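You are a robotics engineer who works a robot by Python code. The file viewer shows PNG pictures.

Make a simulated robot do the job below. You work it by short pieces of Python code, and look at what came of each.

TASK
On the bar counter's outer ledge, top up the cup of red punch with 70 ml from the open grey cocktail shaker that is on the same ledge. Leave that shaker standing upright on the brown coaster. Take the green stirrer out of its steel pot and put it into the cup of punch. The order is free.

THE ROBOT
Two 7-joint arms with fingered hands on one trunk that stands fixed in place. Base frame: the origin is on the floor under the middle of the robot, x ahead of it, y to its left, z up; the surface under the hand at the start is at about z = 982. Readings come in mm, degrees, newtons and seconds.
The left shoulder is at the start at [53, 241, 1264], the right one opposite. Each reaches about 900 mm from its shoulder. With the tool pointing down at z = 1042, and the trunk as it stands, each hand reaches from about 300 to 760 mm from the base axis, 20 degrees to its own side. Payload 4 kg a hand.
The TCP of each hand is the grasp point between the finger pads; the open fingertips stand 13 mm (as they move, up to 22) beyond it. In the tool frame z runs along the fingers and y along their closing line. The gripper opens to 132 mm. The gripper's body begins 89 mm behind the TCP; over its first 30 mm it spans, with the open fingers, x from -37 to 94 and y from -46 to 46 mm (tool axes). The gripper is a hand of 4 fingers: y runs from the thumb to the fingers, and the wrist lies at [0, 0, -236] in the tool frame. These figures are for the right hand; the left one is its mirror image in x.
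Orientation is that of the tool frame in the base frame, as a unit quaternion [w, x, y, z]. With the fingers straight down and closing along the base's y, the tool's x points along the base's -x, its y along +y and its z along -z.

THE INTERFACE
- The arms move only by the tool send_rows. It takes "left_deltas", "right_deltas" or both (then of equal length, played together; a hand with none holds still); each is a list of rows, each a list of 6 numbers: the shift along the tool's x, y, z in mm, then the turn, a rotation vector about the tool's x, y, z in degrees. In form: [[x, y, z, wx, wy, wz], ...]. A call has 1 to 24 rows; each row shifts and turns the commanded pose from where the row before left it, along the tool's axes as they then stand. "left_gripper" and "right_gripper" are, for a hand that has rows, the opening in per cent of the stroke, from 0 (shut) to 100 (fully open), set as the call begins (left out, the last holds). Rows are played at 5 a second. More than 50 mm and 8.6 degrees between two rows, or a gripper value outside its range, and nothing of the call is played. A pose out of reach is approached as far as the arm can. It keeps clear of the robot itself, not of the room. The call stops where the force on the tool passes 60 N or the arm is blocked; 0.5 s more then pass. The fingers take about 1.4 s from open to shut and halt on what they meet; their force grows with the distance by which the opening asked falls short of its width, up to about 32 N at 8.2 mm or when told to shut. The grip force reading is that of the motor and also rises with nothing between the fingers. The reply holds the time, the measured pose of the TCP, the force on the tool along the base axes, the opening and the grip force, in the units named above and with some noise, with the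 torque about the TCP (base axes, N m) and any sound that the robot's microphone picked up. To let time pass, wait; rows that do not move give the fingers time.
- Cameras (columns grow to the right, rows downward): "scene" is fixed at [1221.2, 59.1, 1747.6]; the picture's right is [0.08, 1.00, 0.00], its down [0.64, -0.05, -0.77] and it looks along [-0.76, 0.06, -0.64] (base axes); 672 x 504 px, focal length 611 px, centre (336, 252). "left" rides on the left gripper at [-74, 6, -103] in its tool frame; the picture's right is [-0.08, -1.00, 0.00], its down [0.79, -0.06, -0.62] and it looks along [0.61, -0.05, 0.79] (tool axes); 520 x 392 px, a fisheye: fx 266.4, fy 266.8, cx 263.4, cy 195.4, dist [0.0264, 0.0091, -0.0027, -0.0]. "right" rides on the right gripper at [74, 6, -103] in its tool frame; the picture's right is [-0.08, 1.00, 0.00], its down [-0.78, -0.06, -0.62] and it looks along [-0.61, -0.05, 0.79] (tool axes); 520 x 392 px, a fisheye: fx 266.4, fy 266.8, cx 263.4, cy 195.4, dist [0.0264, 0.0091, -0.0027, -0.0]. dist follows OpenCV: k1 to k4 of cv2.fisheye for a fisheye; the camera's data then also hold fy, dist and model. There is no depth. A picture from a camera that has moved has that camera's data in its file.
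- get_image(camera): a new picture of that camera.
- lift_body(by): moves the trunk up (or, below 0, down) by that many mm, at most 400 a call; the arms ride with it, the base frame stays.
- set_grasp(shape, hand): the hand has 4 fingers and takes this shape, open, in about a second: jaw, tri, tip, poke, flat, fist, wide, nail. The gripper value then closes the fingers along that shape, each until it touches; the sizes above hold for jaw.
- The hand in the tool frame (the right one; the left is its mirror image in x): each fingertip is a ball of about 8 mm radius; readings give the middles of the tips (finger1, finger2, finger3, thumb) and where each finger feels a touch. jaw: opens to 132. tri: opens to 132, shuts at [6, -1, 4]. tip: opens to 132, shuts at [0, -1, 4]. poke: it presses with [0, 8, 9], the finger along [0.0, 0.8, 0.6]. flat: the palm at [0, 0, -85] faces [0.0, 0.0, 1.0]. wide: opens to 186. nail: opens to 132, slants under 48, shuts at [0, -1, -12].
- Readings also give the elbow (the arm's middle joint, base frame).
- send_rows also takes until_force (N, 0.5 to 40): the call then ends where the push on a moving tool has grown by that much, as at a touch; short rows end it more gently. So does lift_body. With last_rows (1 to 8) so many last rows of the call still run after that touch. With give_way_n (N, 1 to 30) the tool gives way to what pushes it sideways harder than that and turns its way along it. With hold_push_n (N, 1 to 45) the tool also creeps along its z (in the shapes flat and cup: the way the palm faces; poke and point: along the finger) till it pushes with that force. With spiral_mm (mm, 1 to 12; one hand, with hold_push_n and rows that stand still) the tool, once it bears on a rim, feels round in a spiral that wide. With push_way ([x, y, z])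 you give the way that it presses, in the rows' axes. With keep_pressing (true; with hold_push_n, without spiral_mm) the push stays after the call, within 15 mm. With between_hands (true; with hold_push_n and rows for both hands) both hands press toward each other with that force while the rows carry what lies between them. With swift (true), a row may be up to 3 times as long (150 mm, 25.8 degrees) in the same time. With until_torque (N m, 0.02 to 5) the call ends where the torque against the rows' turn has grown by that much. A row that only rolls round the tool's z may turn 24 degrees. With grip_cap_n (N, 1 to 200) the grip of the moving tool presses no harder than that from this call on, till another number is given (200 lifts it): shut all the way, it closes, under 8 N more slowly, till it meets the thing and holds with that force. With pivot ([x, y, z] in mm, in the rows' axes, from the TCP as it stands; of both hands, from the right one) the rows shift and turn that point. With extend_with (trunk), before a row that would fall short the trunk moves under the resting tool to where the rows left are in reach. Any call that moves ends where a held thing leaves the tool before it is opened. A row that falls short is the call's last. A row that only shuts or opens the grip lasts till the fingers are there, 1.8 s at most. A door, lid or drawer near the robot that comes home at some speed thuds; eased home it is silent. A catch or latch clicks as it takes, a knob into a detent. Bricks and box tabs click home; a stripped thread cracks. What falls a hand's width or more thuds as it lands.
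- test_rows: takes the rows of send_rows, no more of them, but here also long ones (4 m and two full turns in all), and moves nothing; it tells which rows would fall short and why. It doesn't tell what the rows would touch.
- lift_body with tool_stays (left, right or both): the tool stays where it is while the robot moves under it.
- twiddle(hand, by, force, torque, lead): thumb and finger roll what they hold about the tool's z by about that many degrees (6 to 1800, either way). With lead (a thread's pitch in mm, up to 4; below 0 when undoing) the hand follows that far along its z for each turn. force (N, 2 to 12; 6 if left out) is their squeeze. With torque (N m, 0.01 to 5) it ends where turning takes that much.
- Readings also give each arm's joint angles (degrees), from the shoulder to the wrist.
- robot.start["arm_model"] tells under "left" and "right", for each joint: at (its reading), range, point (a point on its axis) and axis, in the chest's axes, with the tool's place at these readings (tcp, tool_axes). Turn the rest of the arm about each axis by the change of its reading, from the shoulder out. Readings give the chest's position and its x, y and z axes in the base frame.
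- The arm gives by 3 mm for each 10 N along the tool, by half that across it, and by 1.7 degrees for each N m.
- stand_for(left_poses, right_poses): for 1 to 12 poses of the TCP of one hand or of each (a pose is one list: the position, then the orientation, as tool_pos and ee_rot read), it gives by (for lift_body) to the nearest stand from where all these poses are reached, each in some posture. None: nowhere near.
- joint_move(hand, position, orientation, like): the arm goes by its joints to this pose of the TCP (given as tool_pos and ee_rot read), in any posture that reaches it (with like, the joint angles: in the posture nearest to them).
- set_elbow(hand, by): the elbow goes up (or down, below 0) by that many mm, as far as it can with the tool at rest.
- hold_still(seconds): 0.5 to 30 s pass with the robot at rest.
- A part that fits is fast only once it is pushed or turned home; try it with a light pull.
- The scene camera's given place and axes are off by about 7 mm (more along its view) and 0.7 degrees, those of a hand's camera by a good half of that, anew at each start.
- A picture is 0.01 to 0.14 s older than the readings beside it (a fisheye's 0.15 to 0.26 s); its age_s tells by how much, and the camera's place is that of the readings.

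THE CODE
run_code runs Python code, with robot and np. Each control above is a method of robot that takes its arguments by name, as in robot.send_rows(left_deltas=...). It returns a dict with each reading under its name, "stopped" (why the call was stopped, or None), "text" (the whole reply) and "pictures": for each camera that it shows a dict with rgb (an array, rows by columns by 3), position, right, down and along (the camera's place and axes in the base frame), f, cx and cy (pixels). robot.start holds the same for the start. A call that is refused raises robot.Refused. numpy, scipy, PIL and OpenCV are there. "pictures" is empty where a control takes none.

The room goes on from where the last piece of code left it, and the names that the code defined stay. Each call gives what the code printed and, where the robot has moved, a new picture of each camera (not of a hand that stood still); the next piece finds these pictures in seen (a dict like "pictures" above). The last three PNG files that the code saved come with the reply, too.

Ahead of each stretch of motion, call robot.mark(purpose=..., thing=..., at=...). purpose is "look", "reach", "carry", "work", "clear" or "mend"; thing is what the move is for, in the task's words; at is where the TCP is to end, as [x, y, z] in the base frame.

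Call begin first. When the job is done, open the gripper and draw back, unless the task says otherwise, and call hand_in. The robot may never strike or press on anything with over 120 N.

Request:
begin()

```text
The code runs in /workdir/runs/start0.
t: 0.0
left_tool_pos: [437.7, 444.5, 1392.8]
left_ee_rot: [0.0, -0.001, 1.0, 0.001]
left_wrist_force: [0.4, -1.1, 0.1]
left_moment: [-0.03, 0.03, -0.01]
left_opening: 131.9
left_gripper_force: 0.0
left_shape: jaw
left_fingertips: [[-23.0, 74.1, 5.4], [-0.4, 74.0, 5.0], [23.1, 73.5, 5.8], [0.2, -76.0, 3.9]]
left_joint angles: [158.0, -5.2, -49.1, 72.9, 20.4, -95.0, 45.9]
left_elbow: [204.6, 232.9, 1573.8]
right_tool_pos: [458.8, -22.8, 1384.7]
right_ee_rot: [0.0, 0.0, 1.0, 0.001]
right_wrist_force: [-0.2, 0.1, -0.6]
right_moment: [-0.01, 0.0, 0.01]
right_opening: 132.0
right_gripper_force: 0.1
right_shape: jaw
right_fingertips: [[22.9, 74.2, 4.7], [0.4, 74.7, 5.3], [-23.1, 74.7, 4.6], [0.1, -74.7, 4.0]]
right_joint angles: [151.2, 4.1, 55.2, 67.1, -26.4, -97.2, -42.8]
right_elbow: [236.8, -241.0, 1554.0]
trunk travel left (down, up): [-275.0, 76.0]
chest position: [32.8, -0.6, 1263.5]
chest axes: [[0.9999, -0.0002, -0.0131], [0.0002, 1.0, 0.0], [0.0131, 0.0, 0.9999]]
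at 0 s; pictures: scene, right, left
```

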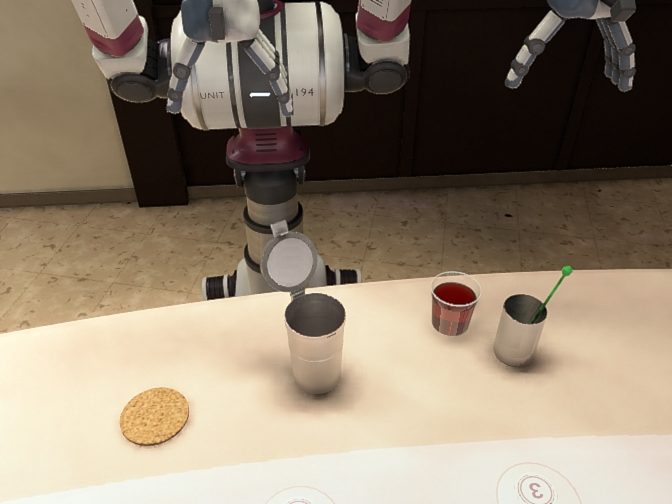

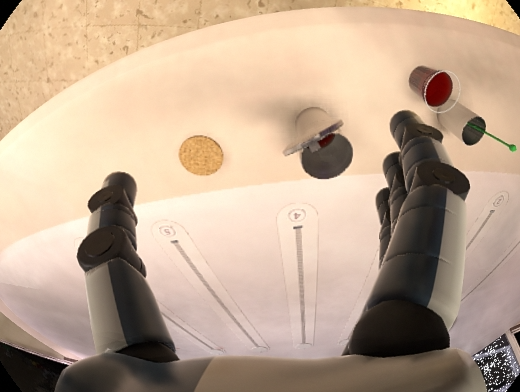

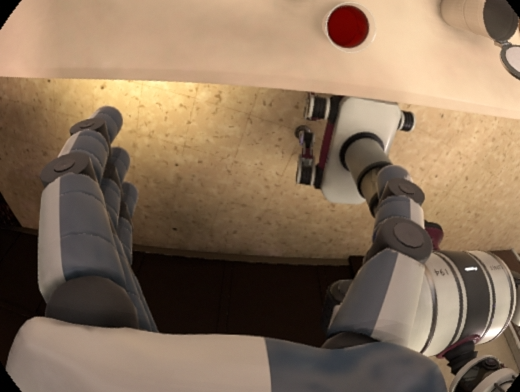

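```python
import numpy as np, cv2, json
from PIL import Image
print(robot.start.keys())
P=robot.start['pictures']
for k,v in P.items():
    print(k,{a:(b if a!='rgb' else b.shape) for a,b in v.items()})
print(robot.start['arm_model'])
print(robot.start['text'])
def crop(img,x0,y0,x1,y1,s,name):
    im=Image.fromarray(img[y0:y1,x0:x1]).resize(((x1-x0)*s,(y1-y0)*s),Image.BICUBIC); im.save(name)
crop(P['scene']['rgb'],240,210,380,410,6,'a.png')
crop(P['scene']['rgb'],410,250,590,380,6,'b.png')
crop(P['right']['rgb'],260,50,520,200,5,'c.png')
```

```text
dict_keys(['stopped', 'text', 't', 'left_tool_pos', 'left_ee_rot', 'left_wrist_force', 'left_moment', 'left_opening', 'left_gripper_force', 'left_shape', 'left_fingertips', 'left_joint angles', 'left_elbow', 'right_tool_pos', 'right_ee_rot', 'right_wrist_force', 'right_moment', 'right_opening', 'right_gripper_force', 'right_shape', 'right_fingertips', 'right_joint angles', 'right_elbow', 'trunk travel left (down, up)', 'chest position', 'chest axes', 'pictures', 'arm_model'])
scene {'position': array([1221.2,   59.1, 1747.6]), 'right': array([0.0792, 0.9969, 0.    ]), 'down': array([ 0.6402, -0.0509, -0.7666]), 'along': array([-0.7641,  0.0607, -0.6422]), 'f': 611.3, 'cx': 336.0, 'cy': 252.0, 'age_s': 0.119, 'rgb': (504, 672, 3)}
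right {'position': array([ 386.1,  -16.1, 1488.3]), 'right': array([7.82e-02, 9.97e-01, 9.00e-04]), 'down': array([ 0.7846, -0.0621,  0.6169]), 'along': array([ 0.615 , -0.0475, -0.7871]), 'f': 266.4, 'cx': 263.4, 'cy': 195.4, 'fy': 266.8, 'dist': array([ 0.0264,  0.0091, -0.0027, -0.    ]), 'model': 'fisheye', 'age_s': 0.176, 'rgb': (392, 520, 3)}
left {'position': array([ 512. ,  449.7, 1495.9]), 'right': array([ 0.0763, -0.997 , -0.0017]), 'down': array([-0.7857, -0.0611,  0.6156]), 'along': array([-0.6138, -0.0456, -0.7881]), 'f': 266.4, 'cx': 263.4, 'cy': 195.4, 'fy': 266.8, 'dist': array([ 0.0264,  0.0091, -0.0027, -0.    ]), 'model': 'fisheye', 'age_s': 0.165, 'rgb': (392, 520, 3)}
{'left': {'at': [157.96, -5.19, -49.07, 72.9, 20.41, -95.0, 45.93], 'range': [[-66.0, 170.0], [-23.0, 147.0], [-147.0, 147.0], [2.0, 144.0], [-164.0, 164.0], [-115.0, 115.0], [-172.0, 172.0]], 'point': [[20.0, 170.2, 0.0], [20.0, 241.2, 0.0], [58.5, 231.9, 95.0], [167.5, 233.0, 311.3], [245.2, 293.9, 349.6], [399.2, 443.1, 370.5], [399.9, 443.1, 315.5]], 'axis': [[0.0, -1.0, 0.0], [-0.9269, 0.0, 0.3752], [-0.3737, 0.0905, -0.9231], [-0.6781, 0.6524, 0.3384], [-0.7148, -0.6926, -0.097], [0.6952, -0.7188, 0.0092], [-0.0135, -0.0002, 0.9999]], 'slides': [False, False, False, False, False, False, False], 'tcp': [402.3, 443.1, 134.2], 'tool_axes': [[-0.9999, 0.0004, -0.0135], [0.0004, 1.0, 0.0002], [0.0135, 0.0002, -0.9999]]}, 'right': {'at': [151.19, 4.08, 55.24, 67.1, -26.36, -97.19, -42.85], 'range': [[-66.0, 170.0], [-23.0, 147.0], [-147.0, 147.0], [2.0, 144.0], [-164.0, 164.0], [-115.0, 115.0], [-172.0, 172.0]], 'point': [[20.0, -170.2, 0.0], [20.0, -241.2, 0.0], [69.5, -248.5, 90.0], [201.0, -240.7, 293.2], [276.5, -178.6, 333.9], [421.5, -22.0, 362.8], [422.2, -22.0, 307.8]], 'axis':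 [[0.0, -1.0, 0.0], [0.8762, 0.0, -0.4819], [0.4807, -0.0711, 0.874], [-0.7003, 0.5687, 0.4314], [0.6732, 0.7272, 0.1341], [0.7329, -0.6803, 0.0096], [0.0132, 0.0001, -0.9999]], 'slides': [False, False, False, False, False, False, False], 'tcp': [424.6, -22.0, 126.5], 'tool_axes': [[-0.9999, 0.0003, -0.0132], [0.0003, 1.0, 0.0001], [0.0132, 0.0001, -0.9999]]}}
t: 0.0
left_tool_pos: [437.7, 444.5, 1392.8]
left_ee_rot: [0.0, -0.001, 1.0, 0.001]
left_wrist_force: [0.4, -1.1, 0.1]
left_moment: [-0.03, 0.03, -0.01]
left_opening: 131.9
left_gripper_force: 0.0
left_shape: jaw
left_fingertips: [[-23.0, 74.1, 5.4], [-0.4, 74.0, 5.0], [23.1, 73.5, 5.8], [0.2, -76.0, 3.9]]
left_joint angles: [158.0, -5.2, -49.1, 72.9, 20.4, -95.0, 45.9]
left_elbow: [204.6, 232.9, 1573.8]
right_tool_pos: [458.8, -22.8, 1384.7]
right_ee_rot: [0.0, 0.0, 1.0, 0.001]
right_wrist_force: [-0.2, 0.1, -0.6]
right_moment: [-0.01, 0.0, 0.01]
right_opening: 132.0
right_gripper_force: 0.1
right_shape: jaw
right_fingertips: [[22.9, 74.2, 4.7], [0.4, 74.7, 5.3], [-23.1, 74.7, 4.6], [0.1, -74.7, 4.0]]
right_joint angles: [151.2, 4.1, 55.2, 67.1, -26.4, -97.2, -42.8]
right_elbow: [236.8, -241.0, 1554.0]
trunk travel left (down, up): [-275.0, 76.0]
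chest position: [32.8, -0.6, 1263.5]
chest axes: [[0.9999, -0.0002, -0.0131], [0.0002, 1.0, 0.0], [0.0131, 0.0, 0.9999]]
at 0 s; pictures: a.png, b.png, c.png
```

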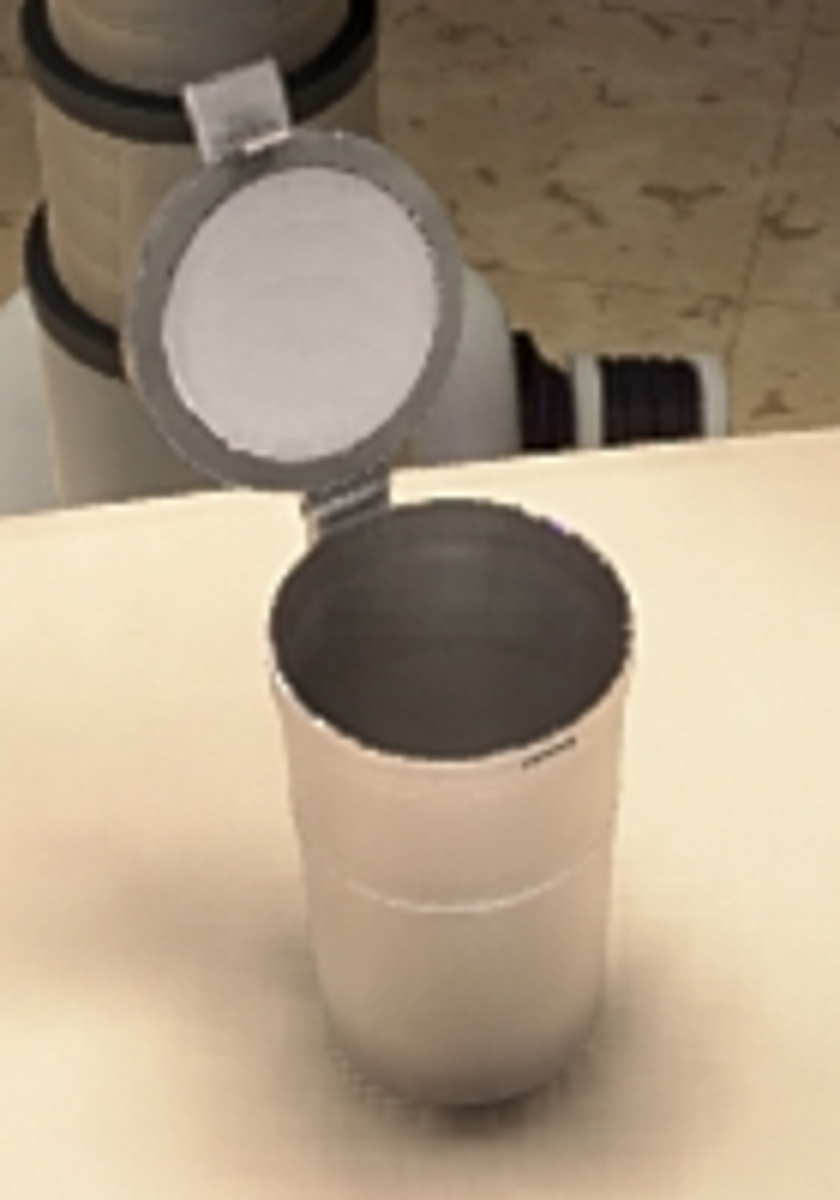

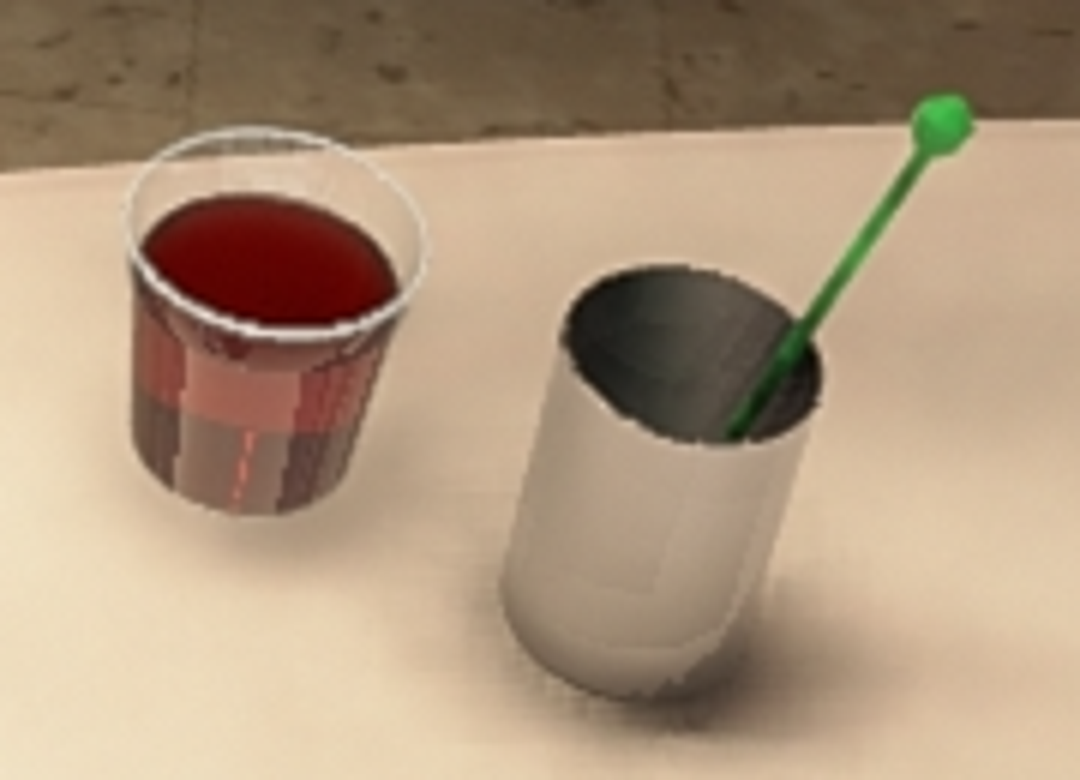

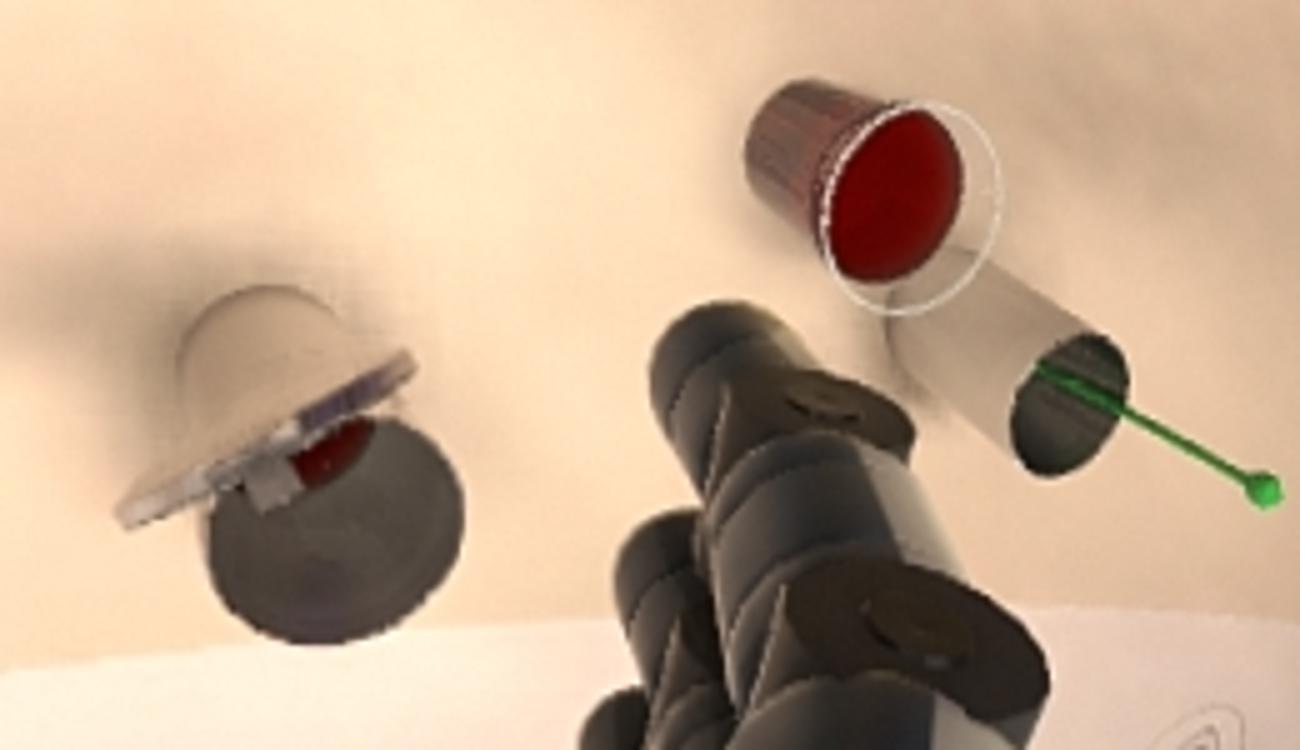

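```python
def grab(cam,n=6):
    ims=[];p=None
    for i in range(n):
        r=robot.get_image(camera=cam)
        p=r['pictures'][cam]; ims.append(p['rgb'].astype(float))
    q=dict(p); q['rgb']=np.clip(np.mean(ims,0)+.5,0,255).astype(np.uint8); q['f32']=np.mean(ims,0)
    return q
S0=grab('scene');R0=grab('right');L0=grab('left')
print(robot.get_image(camera='scene')['text'])
crop(L0['rgb'],300,0,520,120,6,'a.png')
crop(S0['rgb'],0,0,672,504,2,'b.png')
crop(R0['rgb'],0,0,520,392,3,'c.png')
```

```text
taken
at 0 s; pictures: a.png, b.png, c.png
```

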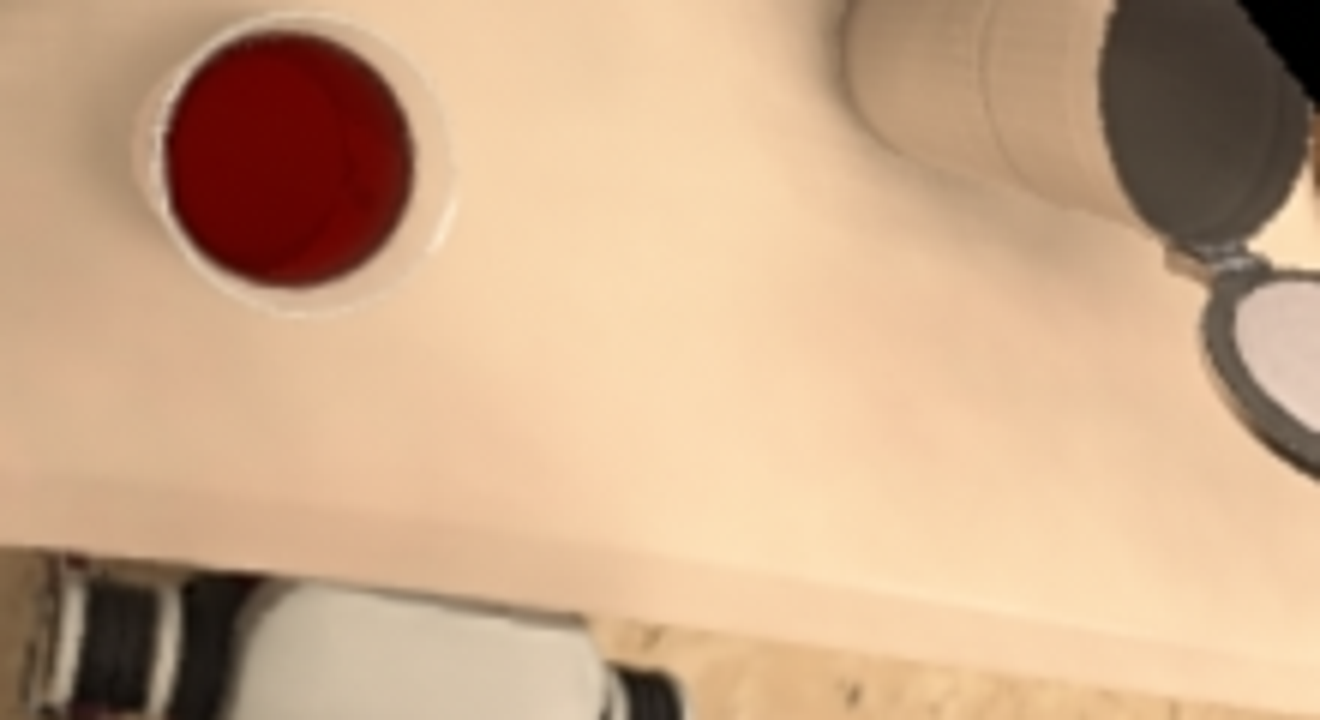

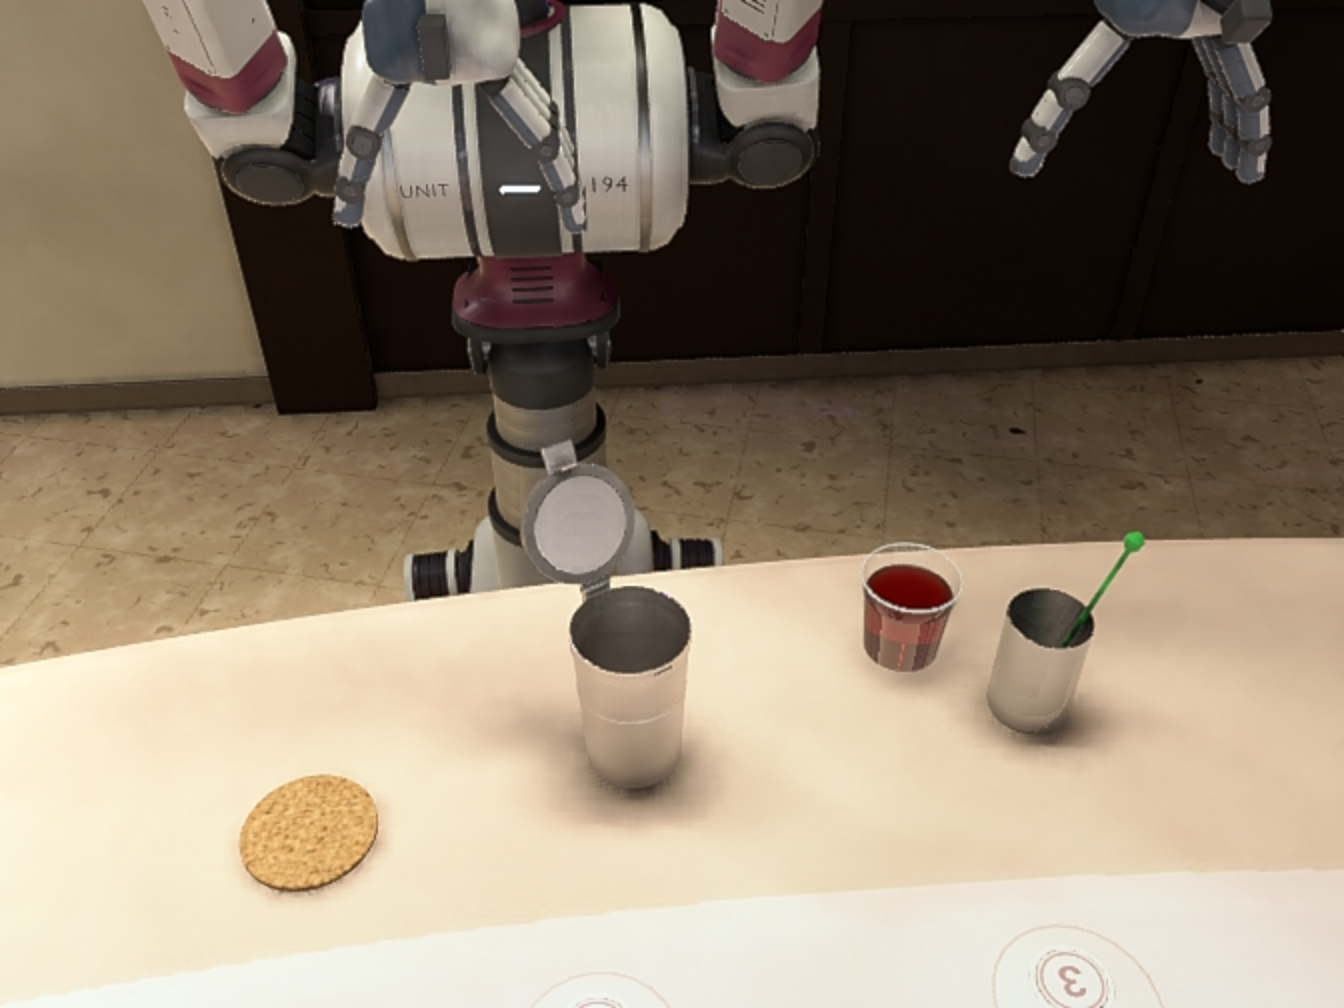

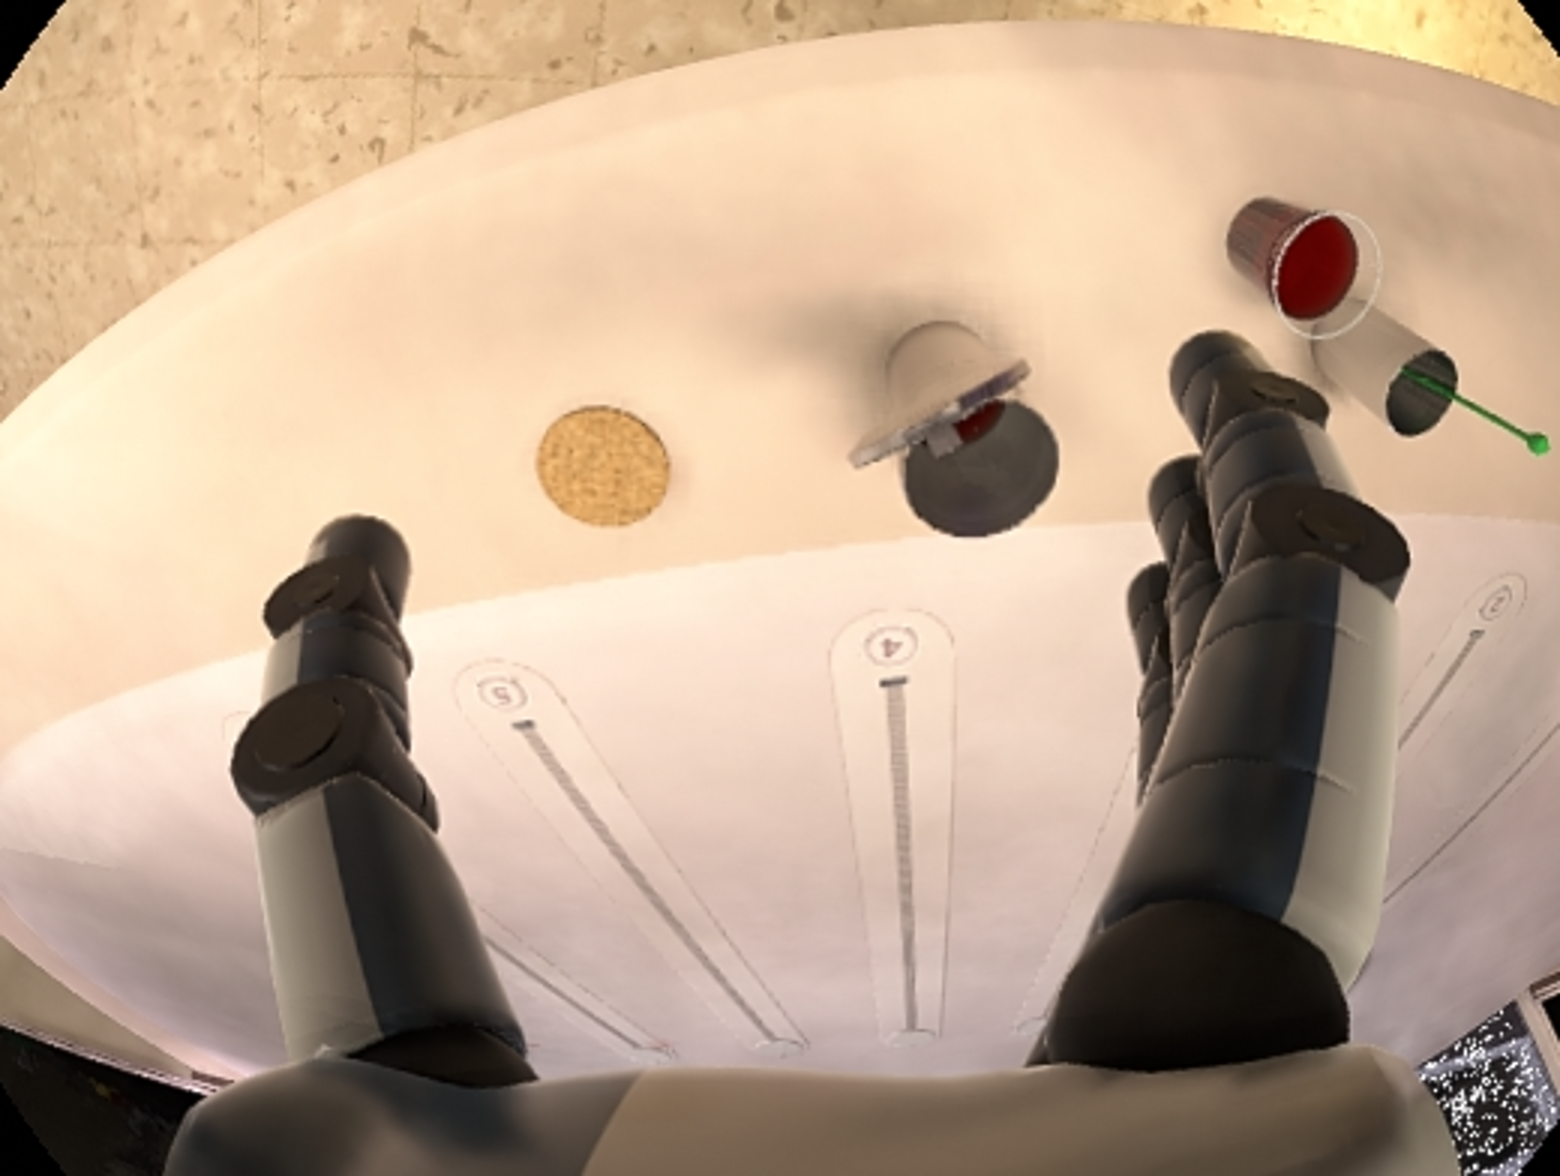

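```python
from scipy.optimize import least_squares
from scipy.spatial.transform import Rotation as Rot
def camR(c): 
    M=np.array([c['right'],c['down'],c['along']]); 
    u,s,vt=np.linalg.svd(M); return u@vt
def proj(c,X):
    X=np.atleast_2d(X).astype(float); p=(X-c['position'])@camR(c).T
    if c.get('model')=='fisheye':
        r=np.hypot(p[:,0],p[:,1]); th=np.arctan2(r,p[:,2]); k=c['dist']
        td=th*(1+k[0]*th**2+k[1]*th**4+k[2]*th**6+k[3]*th**8)
        s=td/np.maximum(r,1e-9)
        return np.c_[c['f']*p[:,0]*s+c['cx'],c['fy']*p[:,1]*s+c['cy']]
    return np.c_[c['f']*p[:,0]/p[:,2]+c['cx'],c['f']*p[:,1]/p[:,2]+c['cy']]
def ray(c,uv):
    uv=np.atleast_2d(uv).astype(float)
    if c.get('model')=='fisheye':
        x=(uv[:,0]-c['cx'])/c['f']; y=(uv[:,1]-c['cy'])/c['fy']; td=np.hypot(x,y); th=td.copy(); k=c['dist']
        for i in range(20): th=td/(1+k[0]*th**2+k[1]*th**4+k[2]*th**6+k[3]*th**8)
        s=np.sin(th)/np.maximum(td,1e-9); d=np.c_[x*s,y*s,np.cos(th)]
    else:
        d=np.c_[(uv[:,0]-c['cx'])/c['f'],(uv[:,1]-c['cy'])/c['f'],np.ones(len(uv))]; d/=np.linalg.norm(d,axis=1)[:,None]
    return d@camR(c)
def onz(c,uv,z):
    d=ray(c,uv); t=(z-c['position'][2])/d[:,2]; return c['position']+d*t[:,None]
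def tri(obs):
    A=np.zeros((3,3));b=np.zeros(3)
    for c,uv in obs:
        d=ray(c,uv)[0]; M=np.eye(3)-np.outer(d,d); A+=M; b+=M@c['position']
    X=np.linalg.solve(A,b)
    return X,[np.round(proj(c,X)[0]-uv,1) for c,uv in obs]
def z2(x0,y0,s): return lambda x,y:np.array([x0+x/s,y0+y/s])   # continuous px coords (corner origin)
sb=z2(410,250,6); sa=z2(240,210,6); rc=z2(260,50,5); la=z2(300,0,6)
print('ball',tri([(S0,sb(942,124)),(R0,rc(1263,490))]))
print('cup rim',tri([(S0,sb(277,232)),(R0,rc(912,208)),(L0,la(305,165))]))
print('pot rim',tri([(S0,sb(693,354)),(R0,rc(1070,405))]))
print('shaker rim',tri([(S0,sa(451,629)),(R0,rc(336,530)),(L0,la(1207,90))]))
print('coaster',tri([(S0,np.array([309,831])/2),(R0,np.array([603,466])/3)]))
print(onz(S0,np.array([309,831])/2,986),onz(R0,np.array([603,466])/3,986))
```

```text
ball (array([ 576.94873229,  451.08154109, 1145.64945063]), [array([-0.9,  1. ]), array([0.9, 0.1])])
cup rim (array([ 509.8561898 ,  311.7797587 , 1054.29240972]), [array([-1.1,  1.8]), array([1.6, 1.1]), array([0.1, 1.8])])
pot rim (array([ 579.47547319,  402.25114976, 1072.00263339]), [array([-1.1,  1. ]), array([1. , 0.1])])
shaker rim (array([ 607.68260942,   75.10656186, 1114.33211631]), [array([-1.9,  1.2]), array([2. , 1.3]), array([-0.5,  1.5])])
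coaster (array([ 660.40737397, -171.61114413,  978.26295054]), [array([-3.1, -0.4]), array([ 2. , -0.4])])
[[ 667.06708528 -164.62872321  986.        ]] [[ 656.87853769 -173.91679646  986.        ]]
at 0 s; pictures: none, as the robot has not moved
```

```python
from scipy.ndimage import map_coordinates, gaussian_filter
def circ(c,r,n=90,a0=0,a1=360,R=np.eye(3)):
    a=np.radians(np.linspace(a0,a1,n,endpoint=False)); return np.array(c)+np.c_[r*np.cos(a),r*np.sin(a),0*a]@R.T
def overlay(c,curves,box,s,name,pts=None,img=None):
    x0,y0,x1,y1=box
    src=c['rgb'] if img is None else img
    im=np.array(Image.fromarray(src[y0:y1,x0:x1]).resize(((x1-x0)*s,(y1-y0)*s),Image.BICUBIC))
    for X in curves:
        uv=(proj(c,X)-[x0,y0])*s
        for u in uv:
            if np.all(np.abs(u)<1e4): cv2.circle(im,(int(u[0]),int(u[1])),1,(0,255,255),-1)
    if pts is not None:
        for u in (np.array(pts)-[x0,y0])*s: cv2.circle(im,(int(u[0]),int(u[1])),2,(255,0,255),-1)
    Image.fromarray(im).save(name); return im
def samp(img,uv): 
    return map_coordinates(img,[uv[...,1]-.5,uv[...,0]-.5],order=3,mode='nearest')
def ell_edges(img,cen,ax,ang,mode,w=2.5,n=60,rng=(0,360)):
    # ellipse guess in image; search along the normal
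    t=np.radians(np.linspace(rng[0],rng[1],n,endpoint=False)); ca,sn=np.cos(np.radians(ang)),np.sin(np.radians(ang)); M=np.array([[ca,-sn],[sn,ca]])
    p=np.c_[ax[0]*np.cos(t),ax[1]*np.sin(t)]@M.T+cen; nr=np.c_[np.cos(t)/ax[0],np.sin(t)/ax[1]]@M.T; nr/=np.linalg.norm(nr,axis=1)[:,None]
    return edges(img,p,nr,mode,w)
def edges(img,p,nr,mode,w):
    s=np.arange(-w-1,w+1.01,.1); V=samp(img,p[:,None,:]+s[None,:,None]*nr[:,None,:])
    if mode=='up': G=V[:,15:]-V[:,5:-10]; G=V[:,15:-5]-V[:,5:-15]; ss=s[10:-10]
    if mode=='down': G=-(V[:,15:-5]-V[:,5:-15]); ss=s[10:-10]
    if mode=='ridge': G=2*V[:,10:-10]-V[:,20:]-V[:,:-20]; ss=s[10:-10]
    i=G.argmax(1); return p+ss[i][:,None]*nr, G.max(1)
def circ_edges(c,img,X,mode,w=2.5):
    p=proj(c,X); tg=np.gradient(p,axis=0); nr=np.c_[tg[:,1],-tg[:,0]]; nr/=np.linalg.norm(nr,axis=1)[:,None]
    cen=p.mean(0); sg=np.sign(np.sum((p-cen)*nr)); nr*=sg
    return edges(img,p,nr,mode,w)
gray=lambda c:c['f32'].mean(2)
grn=lambda c:c['f32'][...,1]
# first: per-view radius at guessed heights
def fitc(c,uv,z):
    Pz=onz(c,uv,z)[:,:2]; m=Pz.mean(0)
    r=least_squares(lambda q:np.linalg.norm(Pz-q[:2],axis=1)-q[2],[m[0],m[1],35],loss='soft_l1',f_scale=.5); return r.x,np.std(r.fun)
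E={}
def get(name,cn,c,img,cen2d,z,r,mode,a0=0,a1=360,thr=0,w=2.5):
    cen=onz(c,cen2d,z)[0]
    for it in range(3):
        uv,g=circ_edges(c,img,circ(cen,r,60,a0,a1),mode,w if it==0 else 1.5); uv=uv[g>thr]
        q,sd=fitc(c,uv,z); cen=np.array([q[0],q[1],z]); r=q[2]
    d=np.linalg.norm(onz(c,uv,z)[:,:2]-cen[:2],axis=1)-r
    uv=uv[np.abs(d)<max(1.2,1.5*np.median(np.abs(d)))]
    E[(name,cn)]=uv; print(name,cn,np.round(q,1),round(sd,2),len(uv))
blu=lambda c:c['f32'][...,2]
get('cup','S',S0,blu(S0),sb(277,232),1054,38,'ridge',thr=8)
get('cup','R',R0,blu(R0),rc(912,208),1054,38,'ridge',thr=8)
get('cup','L',L0,blu(L0),la(305,165),1054,38,'ridge',thr=4)
get('liq','S',S0,grn(S0),sb(268,265),1035,34,'up',a0=100,a1=260,thr=20)
get('liq','R',R0,grn(R0),rc(888,196),1035,34,'up',thr=20)
get('liq','L',L0,grn(L0),la(287,160),1035,34,'up',thr=20)
get('shk','S',S0,gray(S0),sa(451,629),1114,42,'up',thr=20)
get('shk','R',R0,gray(R0),rc(336,530),1114,42,'up',thr=25)
get('shk','L',L0,gray(L0),la(1207,90),1114,42,'up',a0=60,a1=260,thr=25)
get('pot','S',S0,gray(S0),sb(693,354),1072,31,'up',thr=20)
get('pot','R',R0,gray(R0),rc(1070,405),1072,31,'up',thr=20)
get('coa','S',S0,blu(S0),np.array([309,831])/2,986,50,'up',thr=20)
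get('coa','R',R0,blu(R0),np.array([603,466])/3,986,50,'up',thr=20)
allp=lambda cn:np.vstack([v for k,v in E.items() if k[1]==cn])
overlay(S0,[],(270,250,580,380),4,'a.png',allp('S'));overlay(R0,[],(160,50,520,200),4,'b.png',allp('R'));overlay(L0,[],(300,0,520,120),5,'c.png',allp('L'))
```

```text
cup S [504.6 314.4  40.7] 0.37 59
cup R [509.4 309.7  41. ] 0.41 59
cup L [512.8 316.5  36.5] 0.52 57
liq S [505.8 314.2  36.6] 0.59 57
liq R [509.5 309.8  36.1] 1.5 42
liq L [512.9 310.8  36.6] 0.36 60
shk S [603.8  78.1  43.3] 0.48 58
shk R [607.5  72.2  43.9] 0.89 46
shk L [609.   72.2  44.2] 1.2 42
pot S [577.3 404.8  32.4] 0.51 57
pot R [580.3 400.1  32.4] 0.62 56
coa S [ 667.1 -164.2   50.4] 0.44 60
coa R [ 659.6 -174.8   50.8] 0.65 57
at 0 s; pictures: a.png, b.png, c.png
```

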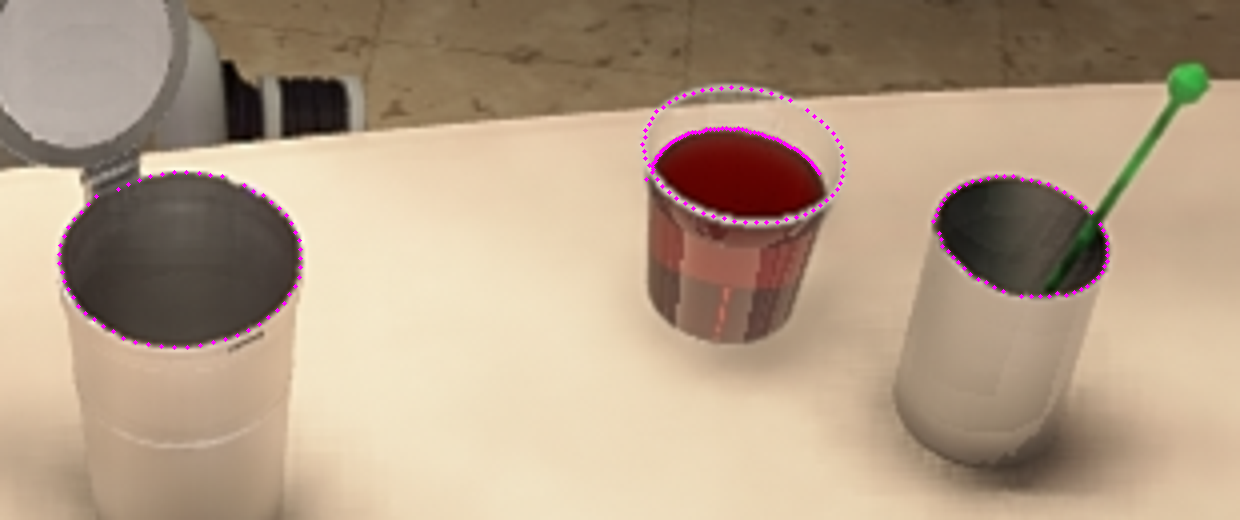

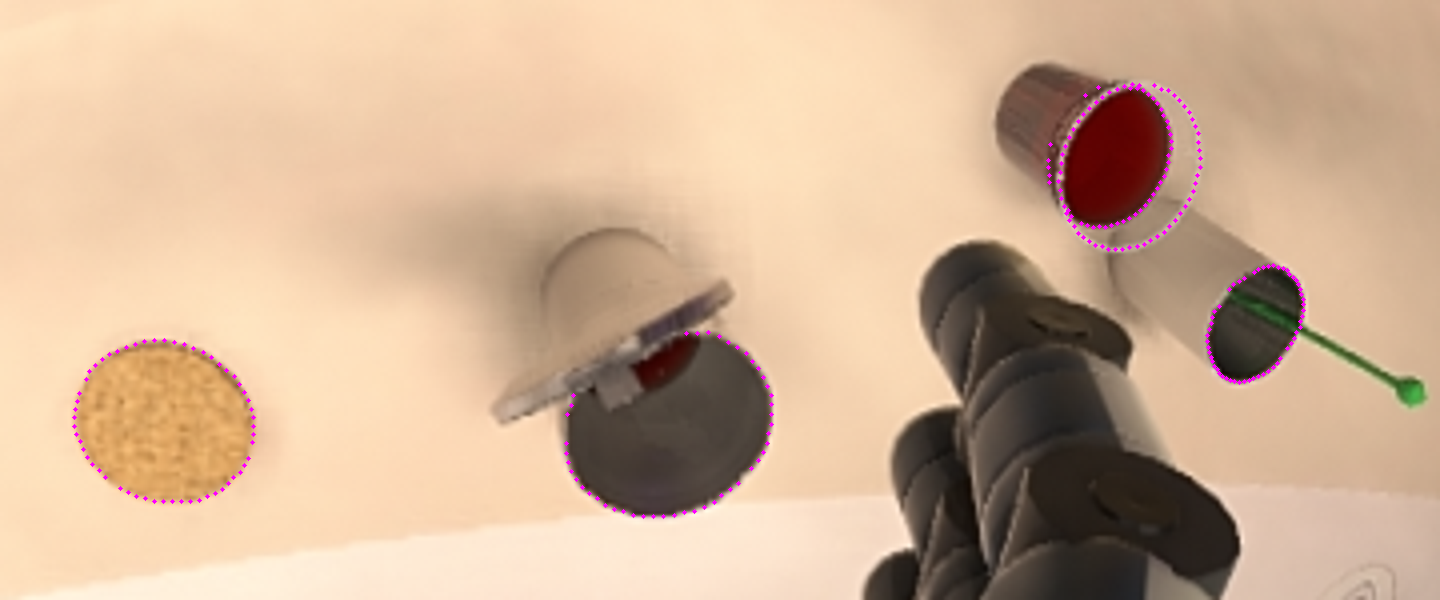

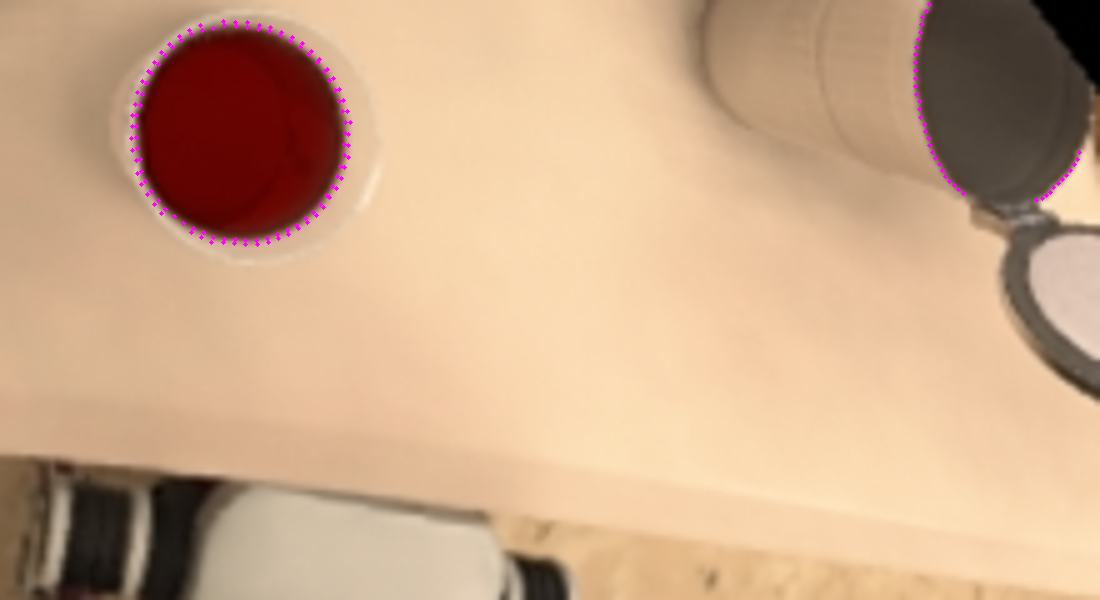

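```python
def q2R(q): return Rot.from_quat([q[1],q[2],q[3],q[0]]).as_matrix()
def R2q(R): 
    q=Rot.from_matrix(R).as_quat(); return [float(q[3]),float(q[0]),float(q[1]),float(q[2])]
st=robot.start
def tips(st,h): return np.array(st[h+'_tool_pos'])+np.array(st[h+'_fingertips'])@q2R(st[h+'_ee_rot']).T
def ballc(c,X,r=8):
    d=X-c['position']; d/=np.linalg.norm(d); a=np.cross(d,[0,0,1.]); a/=np.linalg.norm(a); b=np.cross(d,a)
    return circ(X,r,24,R=np.c_[a,b,d])
overlay(S0,[ballc(S0,X) for X in tips(st,'right')],(150,50,310,130),8,'a.png')
overlay(S0,[ballc(S0,X) for X in tips(st,'left')],(490,30,650,110),8,'b.png')
overlay(R0,[ballc(R0,X) for X in tips(st,'right')],(60,90,480,270),3,'c.png')
```

```text
at 0 s; pictures: a.png, b.png, c.png
```

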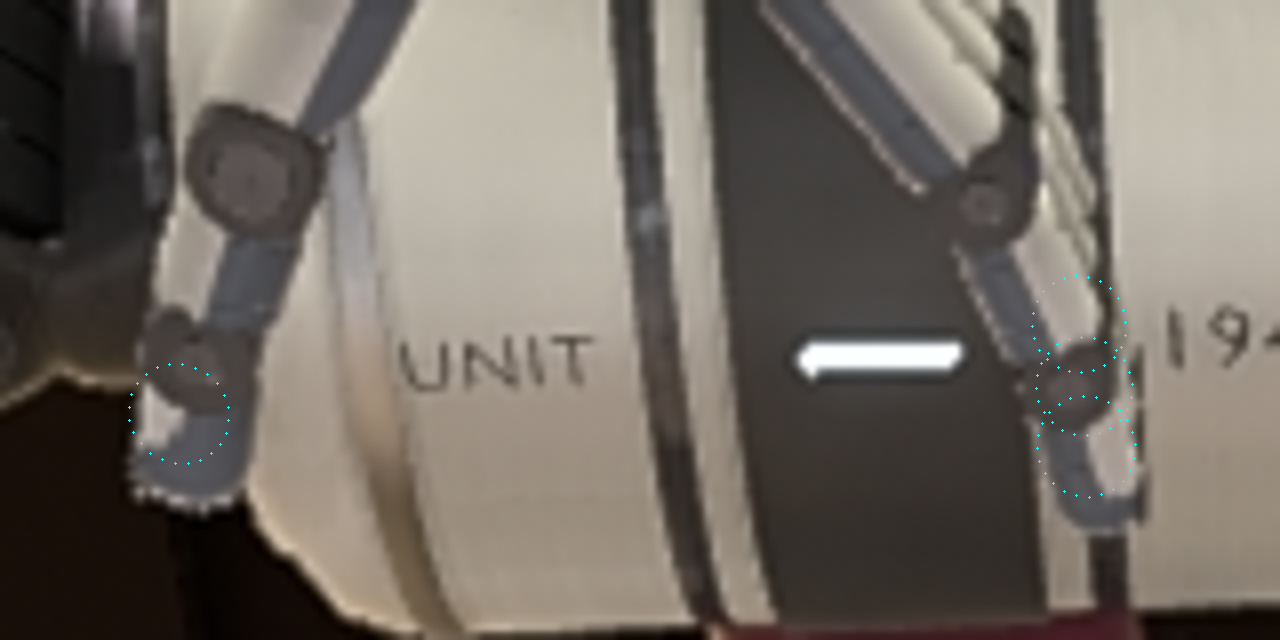

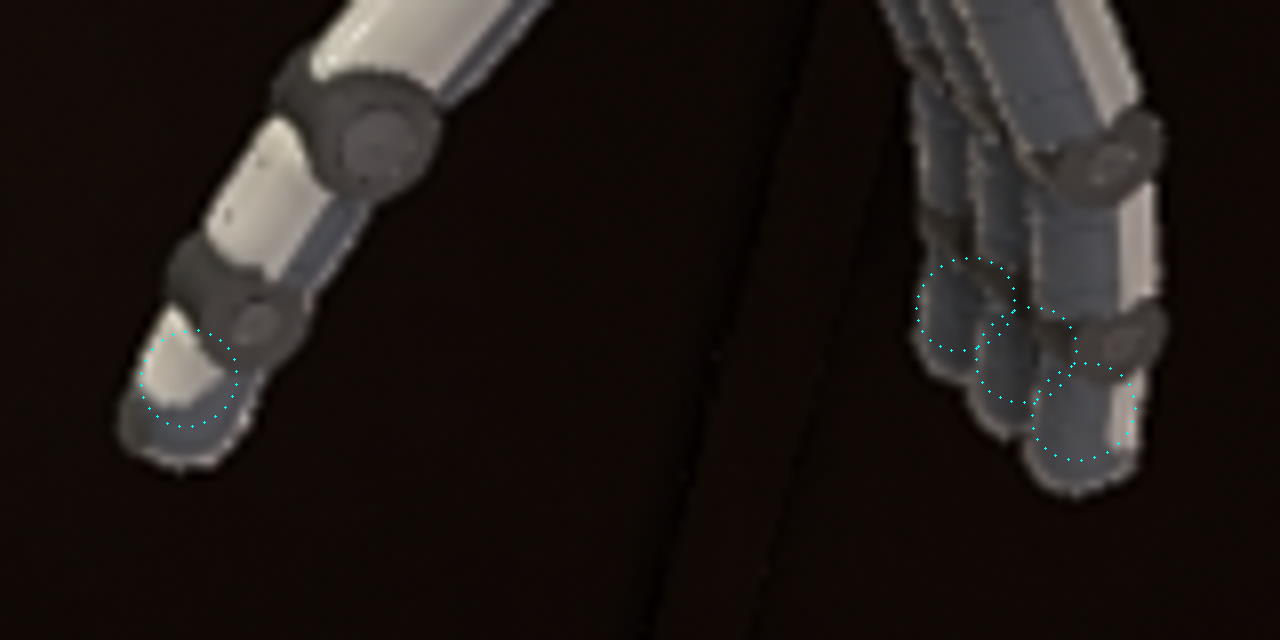

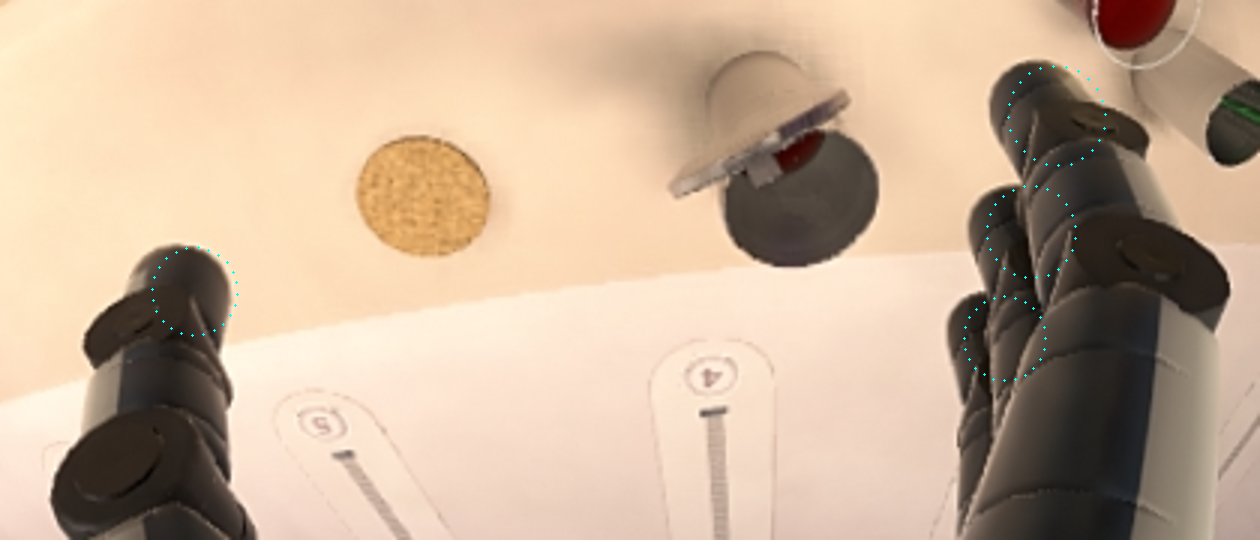

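```python
def corr(c,d):
    # d: translation in camera axes (mm), rotation vector in camera axes (deg)
    M=camR(c); o=dict(c); o['position']=c['position']+M.T@d[:3]
    M2=(M.T@Rot.from_rotvec(np.radians(d[3:6])).as_matrix()).T
    o['right'],o['down'],o['along']=M2; return o
def dist_circ(c,uv,cen,r,R=np.eye(3)):
    # signed px distance of image points from the projected circle
    d=ray(c,uv); n=R[:,2]; t=((cen-c['position'])@n)/(d@n); Pp=c['position']+d*t[:,None]-cen
    rr=np.linalg.norm(Pp,axis=1); u=Pp/rr[:,None]; q=cen+u*r; tg=np.cross(n,u)
    p0=proj(c,q); p1=proj(c,q+tg*.1); p2=proj(c,q+u*.1); T=p1-p0; T/=np.linalg.norm(T,axis=1)[:,None]; N=np.c_[T[:,1],-T[:,0]]
    N*=np.sign(np.sum(N*(p2-p0),1))[:,None]
    return np.sum((uv-p0)*N,1)
# redo left cup rim with the bright arc only
cen=onz(L0,la(305,165),1054)[0]
uv,g=circ_edges(L0,blu(L0),circ(cen,41,80),'ridge',1.5); print(np.round(g))
dl=np.linalg.norm(uv-la(287,160),axis=1); E[('cup','L')]=uv[(g>6)&(dl>24.5)]; print(len(E[('cup','L')]))
tr=tips(st,'right');tl=tips(st,'left')
a8=z2(150,50,8);b8=z2(490,30,8);c3=z2(60,90,3)
PT=[('S',tr[3],a8(192,452),1.),('S',tr[2],a8(1095,480),1.),('S',tl[3],b8(185,408),1.),('S',tl[0],b8(1082,442),1.),('S',tl[1],b8(1020,388),1.),('S',tl[2],b8(965,330),1.),
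    ('R',tr[3],c3(178,297),2.5),('R',tr[0],c3(1040,110),2.5),('R',tr[1],c3(1015,232),2.5),('R',tr[2],c3(990,337),2.5)]
names=['cup','liq','shk','pot','coa']
x0=np.r_[np.zeros(18),509,312,1054,41, 509,312,1035,36.5, 607,75,1114,43.5, 579,402,1072,32.4, 660,-170,984,50, 577,451,1145]
def res(x):
    C={'S':corr(S0,x[0:6]),'R':corr(R0,x[6:12]),'L':corr(L0,x[12:18])}
    r=[x[0:3]/[4,4,7],x[3:6]/.45,x[6:9]/2.5,x[9:12]/.3,x[12:15]/2.5,x[15:18]/.3]
    for i,n in enumerate(names):
        q=x[18+4*i:22+4*i]
        for cn in 'SRL':
            if (n,cn) in E and (n,cn)!=('liq','R'):
                uv=E[(n,cn)]; r.append(dist_circ(C[cn],uv,q[:3],q[3])/(.3*np.sqrt(len(uv)/5)))
    for cn,X,uv,s in PT: r.append((proj(C[cn],X)[0]-uv)/s)
    r.append((proj(C['S'],x[38:41])[0]-sb(942,124))/.4); r.append((proj(C['R'],x[38:41])[0]-rc(1263,490))/.4)
    r.append((x[18:20]-x[22:24])/.3); r.append([(x[36]-986)/3])
    return np.concatenate(r)
sol=least_squares(res,x0,loss='soft_l1'); x=sol.x; sd=np.sqrt(np.diag(np.linalg.inv(sol.jac.T@sol.jac)))
np.set_printoptions(precision=2,suppress=True,linewidth=160)
print(x[:18].reshape(3,6)); 
for i,n in enumerate(names): print(n,x[18+4*i:22+4*i],sd[18+4*i:22+4*i])
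print('ball',x[38:41],sol.cost)
dS,dR,dL=x[0:6],x[6:12],x[12:18]
S0c,R0c,L0c=corr(S0,dS),corr(R0,dR),corr(L0,dL)
G={n:x[18+4*i:22+4*i].copy() for i,n in enumerate(names)}; ball=x[38:41].copy()
```

```text
[ 29.  31.  33.  41.  41.  40.  45.  52.  66.  73.  78.  74.  85.  70.
  85.  97.  99.  66.  64.  72. 115. 108.  76.  63.  57.  89. 116.  82.
  75.  72.  76.  69.  50.  44.  36.  29.  24.  26.  17.  15.  17.  29.
  30.  15.  11.  12.  22.  10.   8.  15.   6.   6.   9.   7.   5.  18.
  31.  28.  32.  34.  12.   7.   3.   9.   8.   6.  10.   9.   7.   6.
  14.  15.  13.  12.  13.  17.  19.  17.  19.  21.]
40
[[-1.45 -3.46 -3.62  0.07 -0.01  0.09]
 [ 2.39 -0.15 -0.04 -0.05  0.36  0.43]
 [ 1.21  2.02  0.52 -0.31  0.13 -0.03]]
cup [ 508.85  311.09 1063.85   40.46] [1.64 1.02 1.74 0.22]
liq [ 508.9   311.09 1044.52   35.94] [1.66 1.04 2.01 0.33]
shk [ 604.69   76.4  1121.07   43.34] [1.26 0.83 1.31 0.21]
pot [ 579.82  401.73 1080.3    32.25] [1.76 1.31 1.91 0.22]
coa [ 660.53 -168.38  984.     50.81] [1.83 1.4  2.08 0.25]
ball [ 576.87  450.41 1152.65] 20.041654135732998
at 0 s; pictures: none, as the robot has not moved
```

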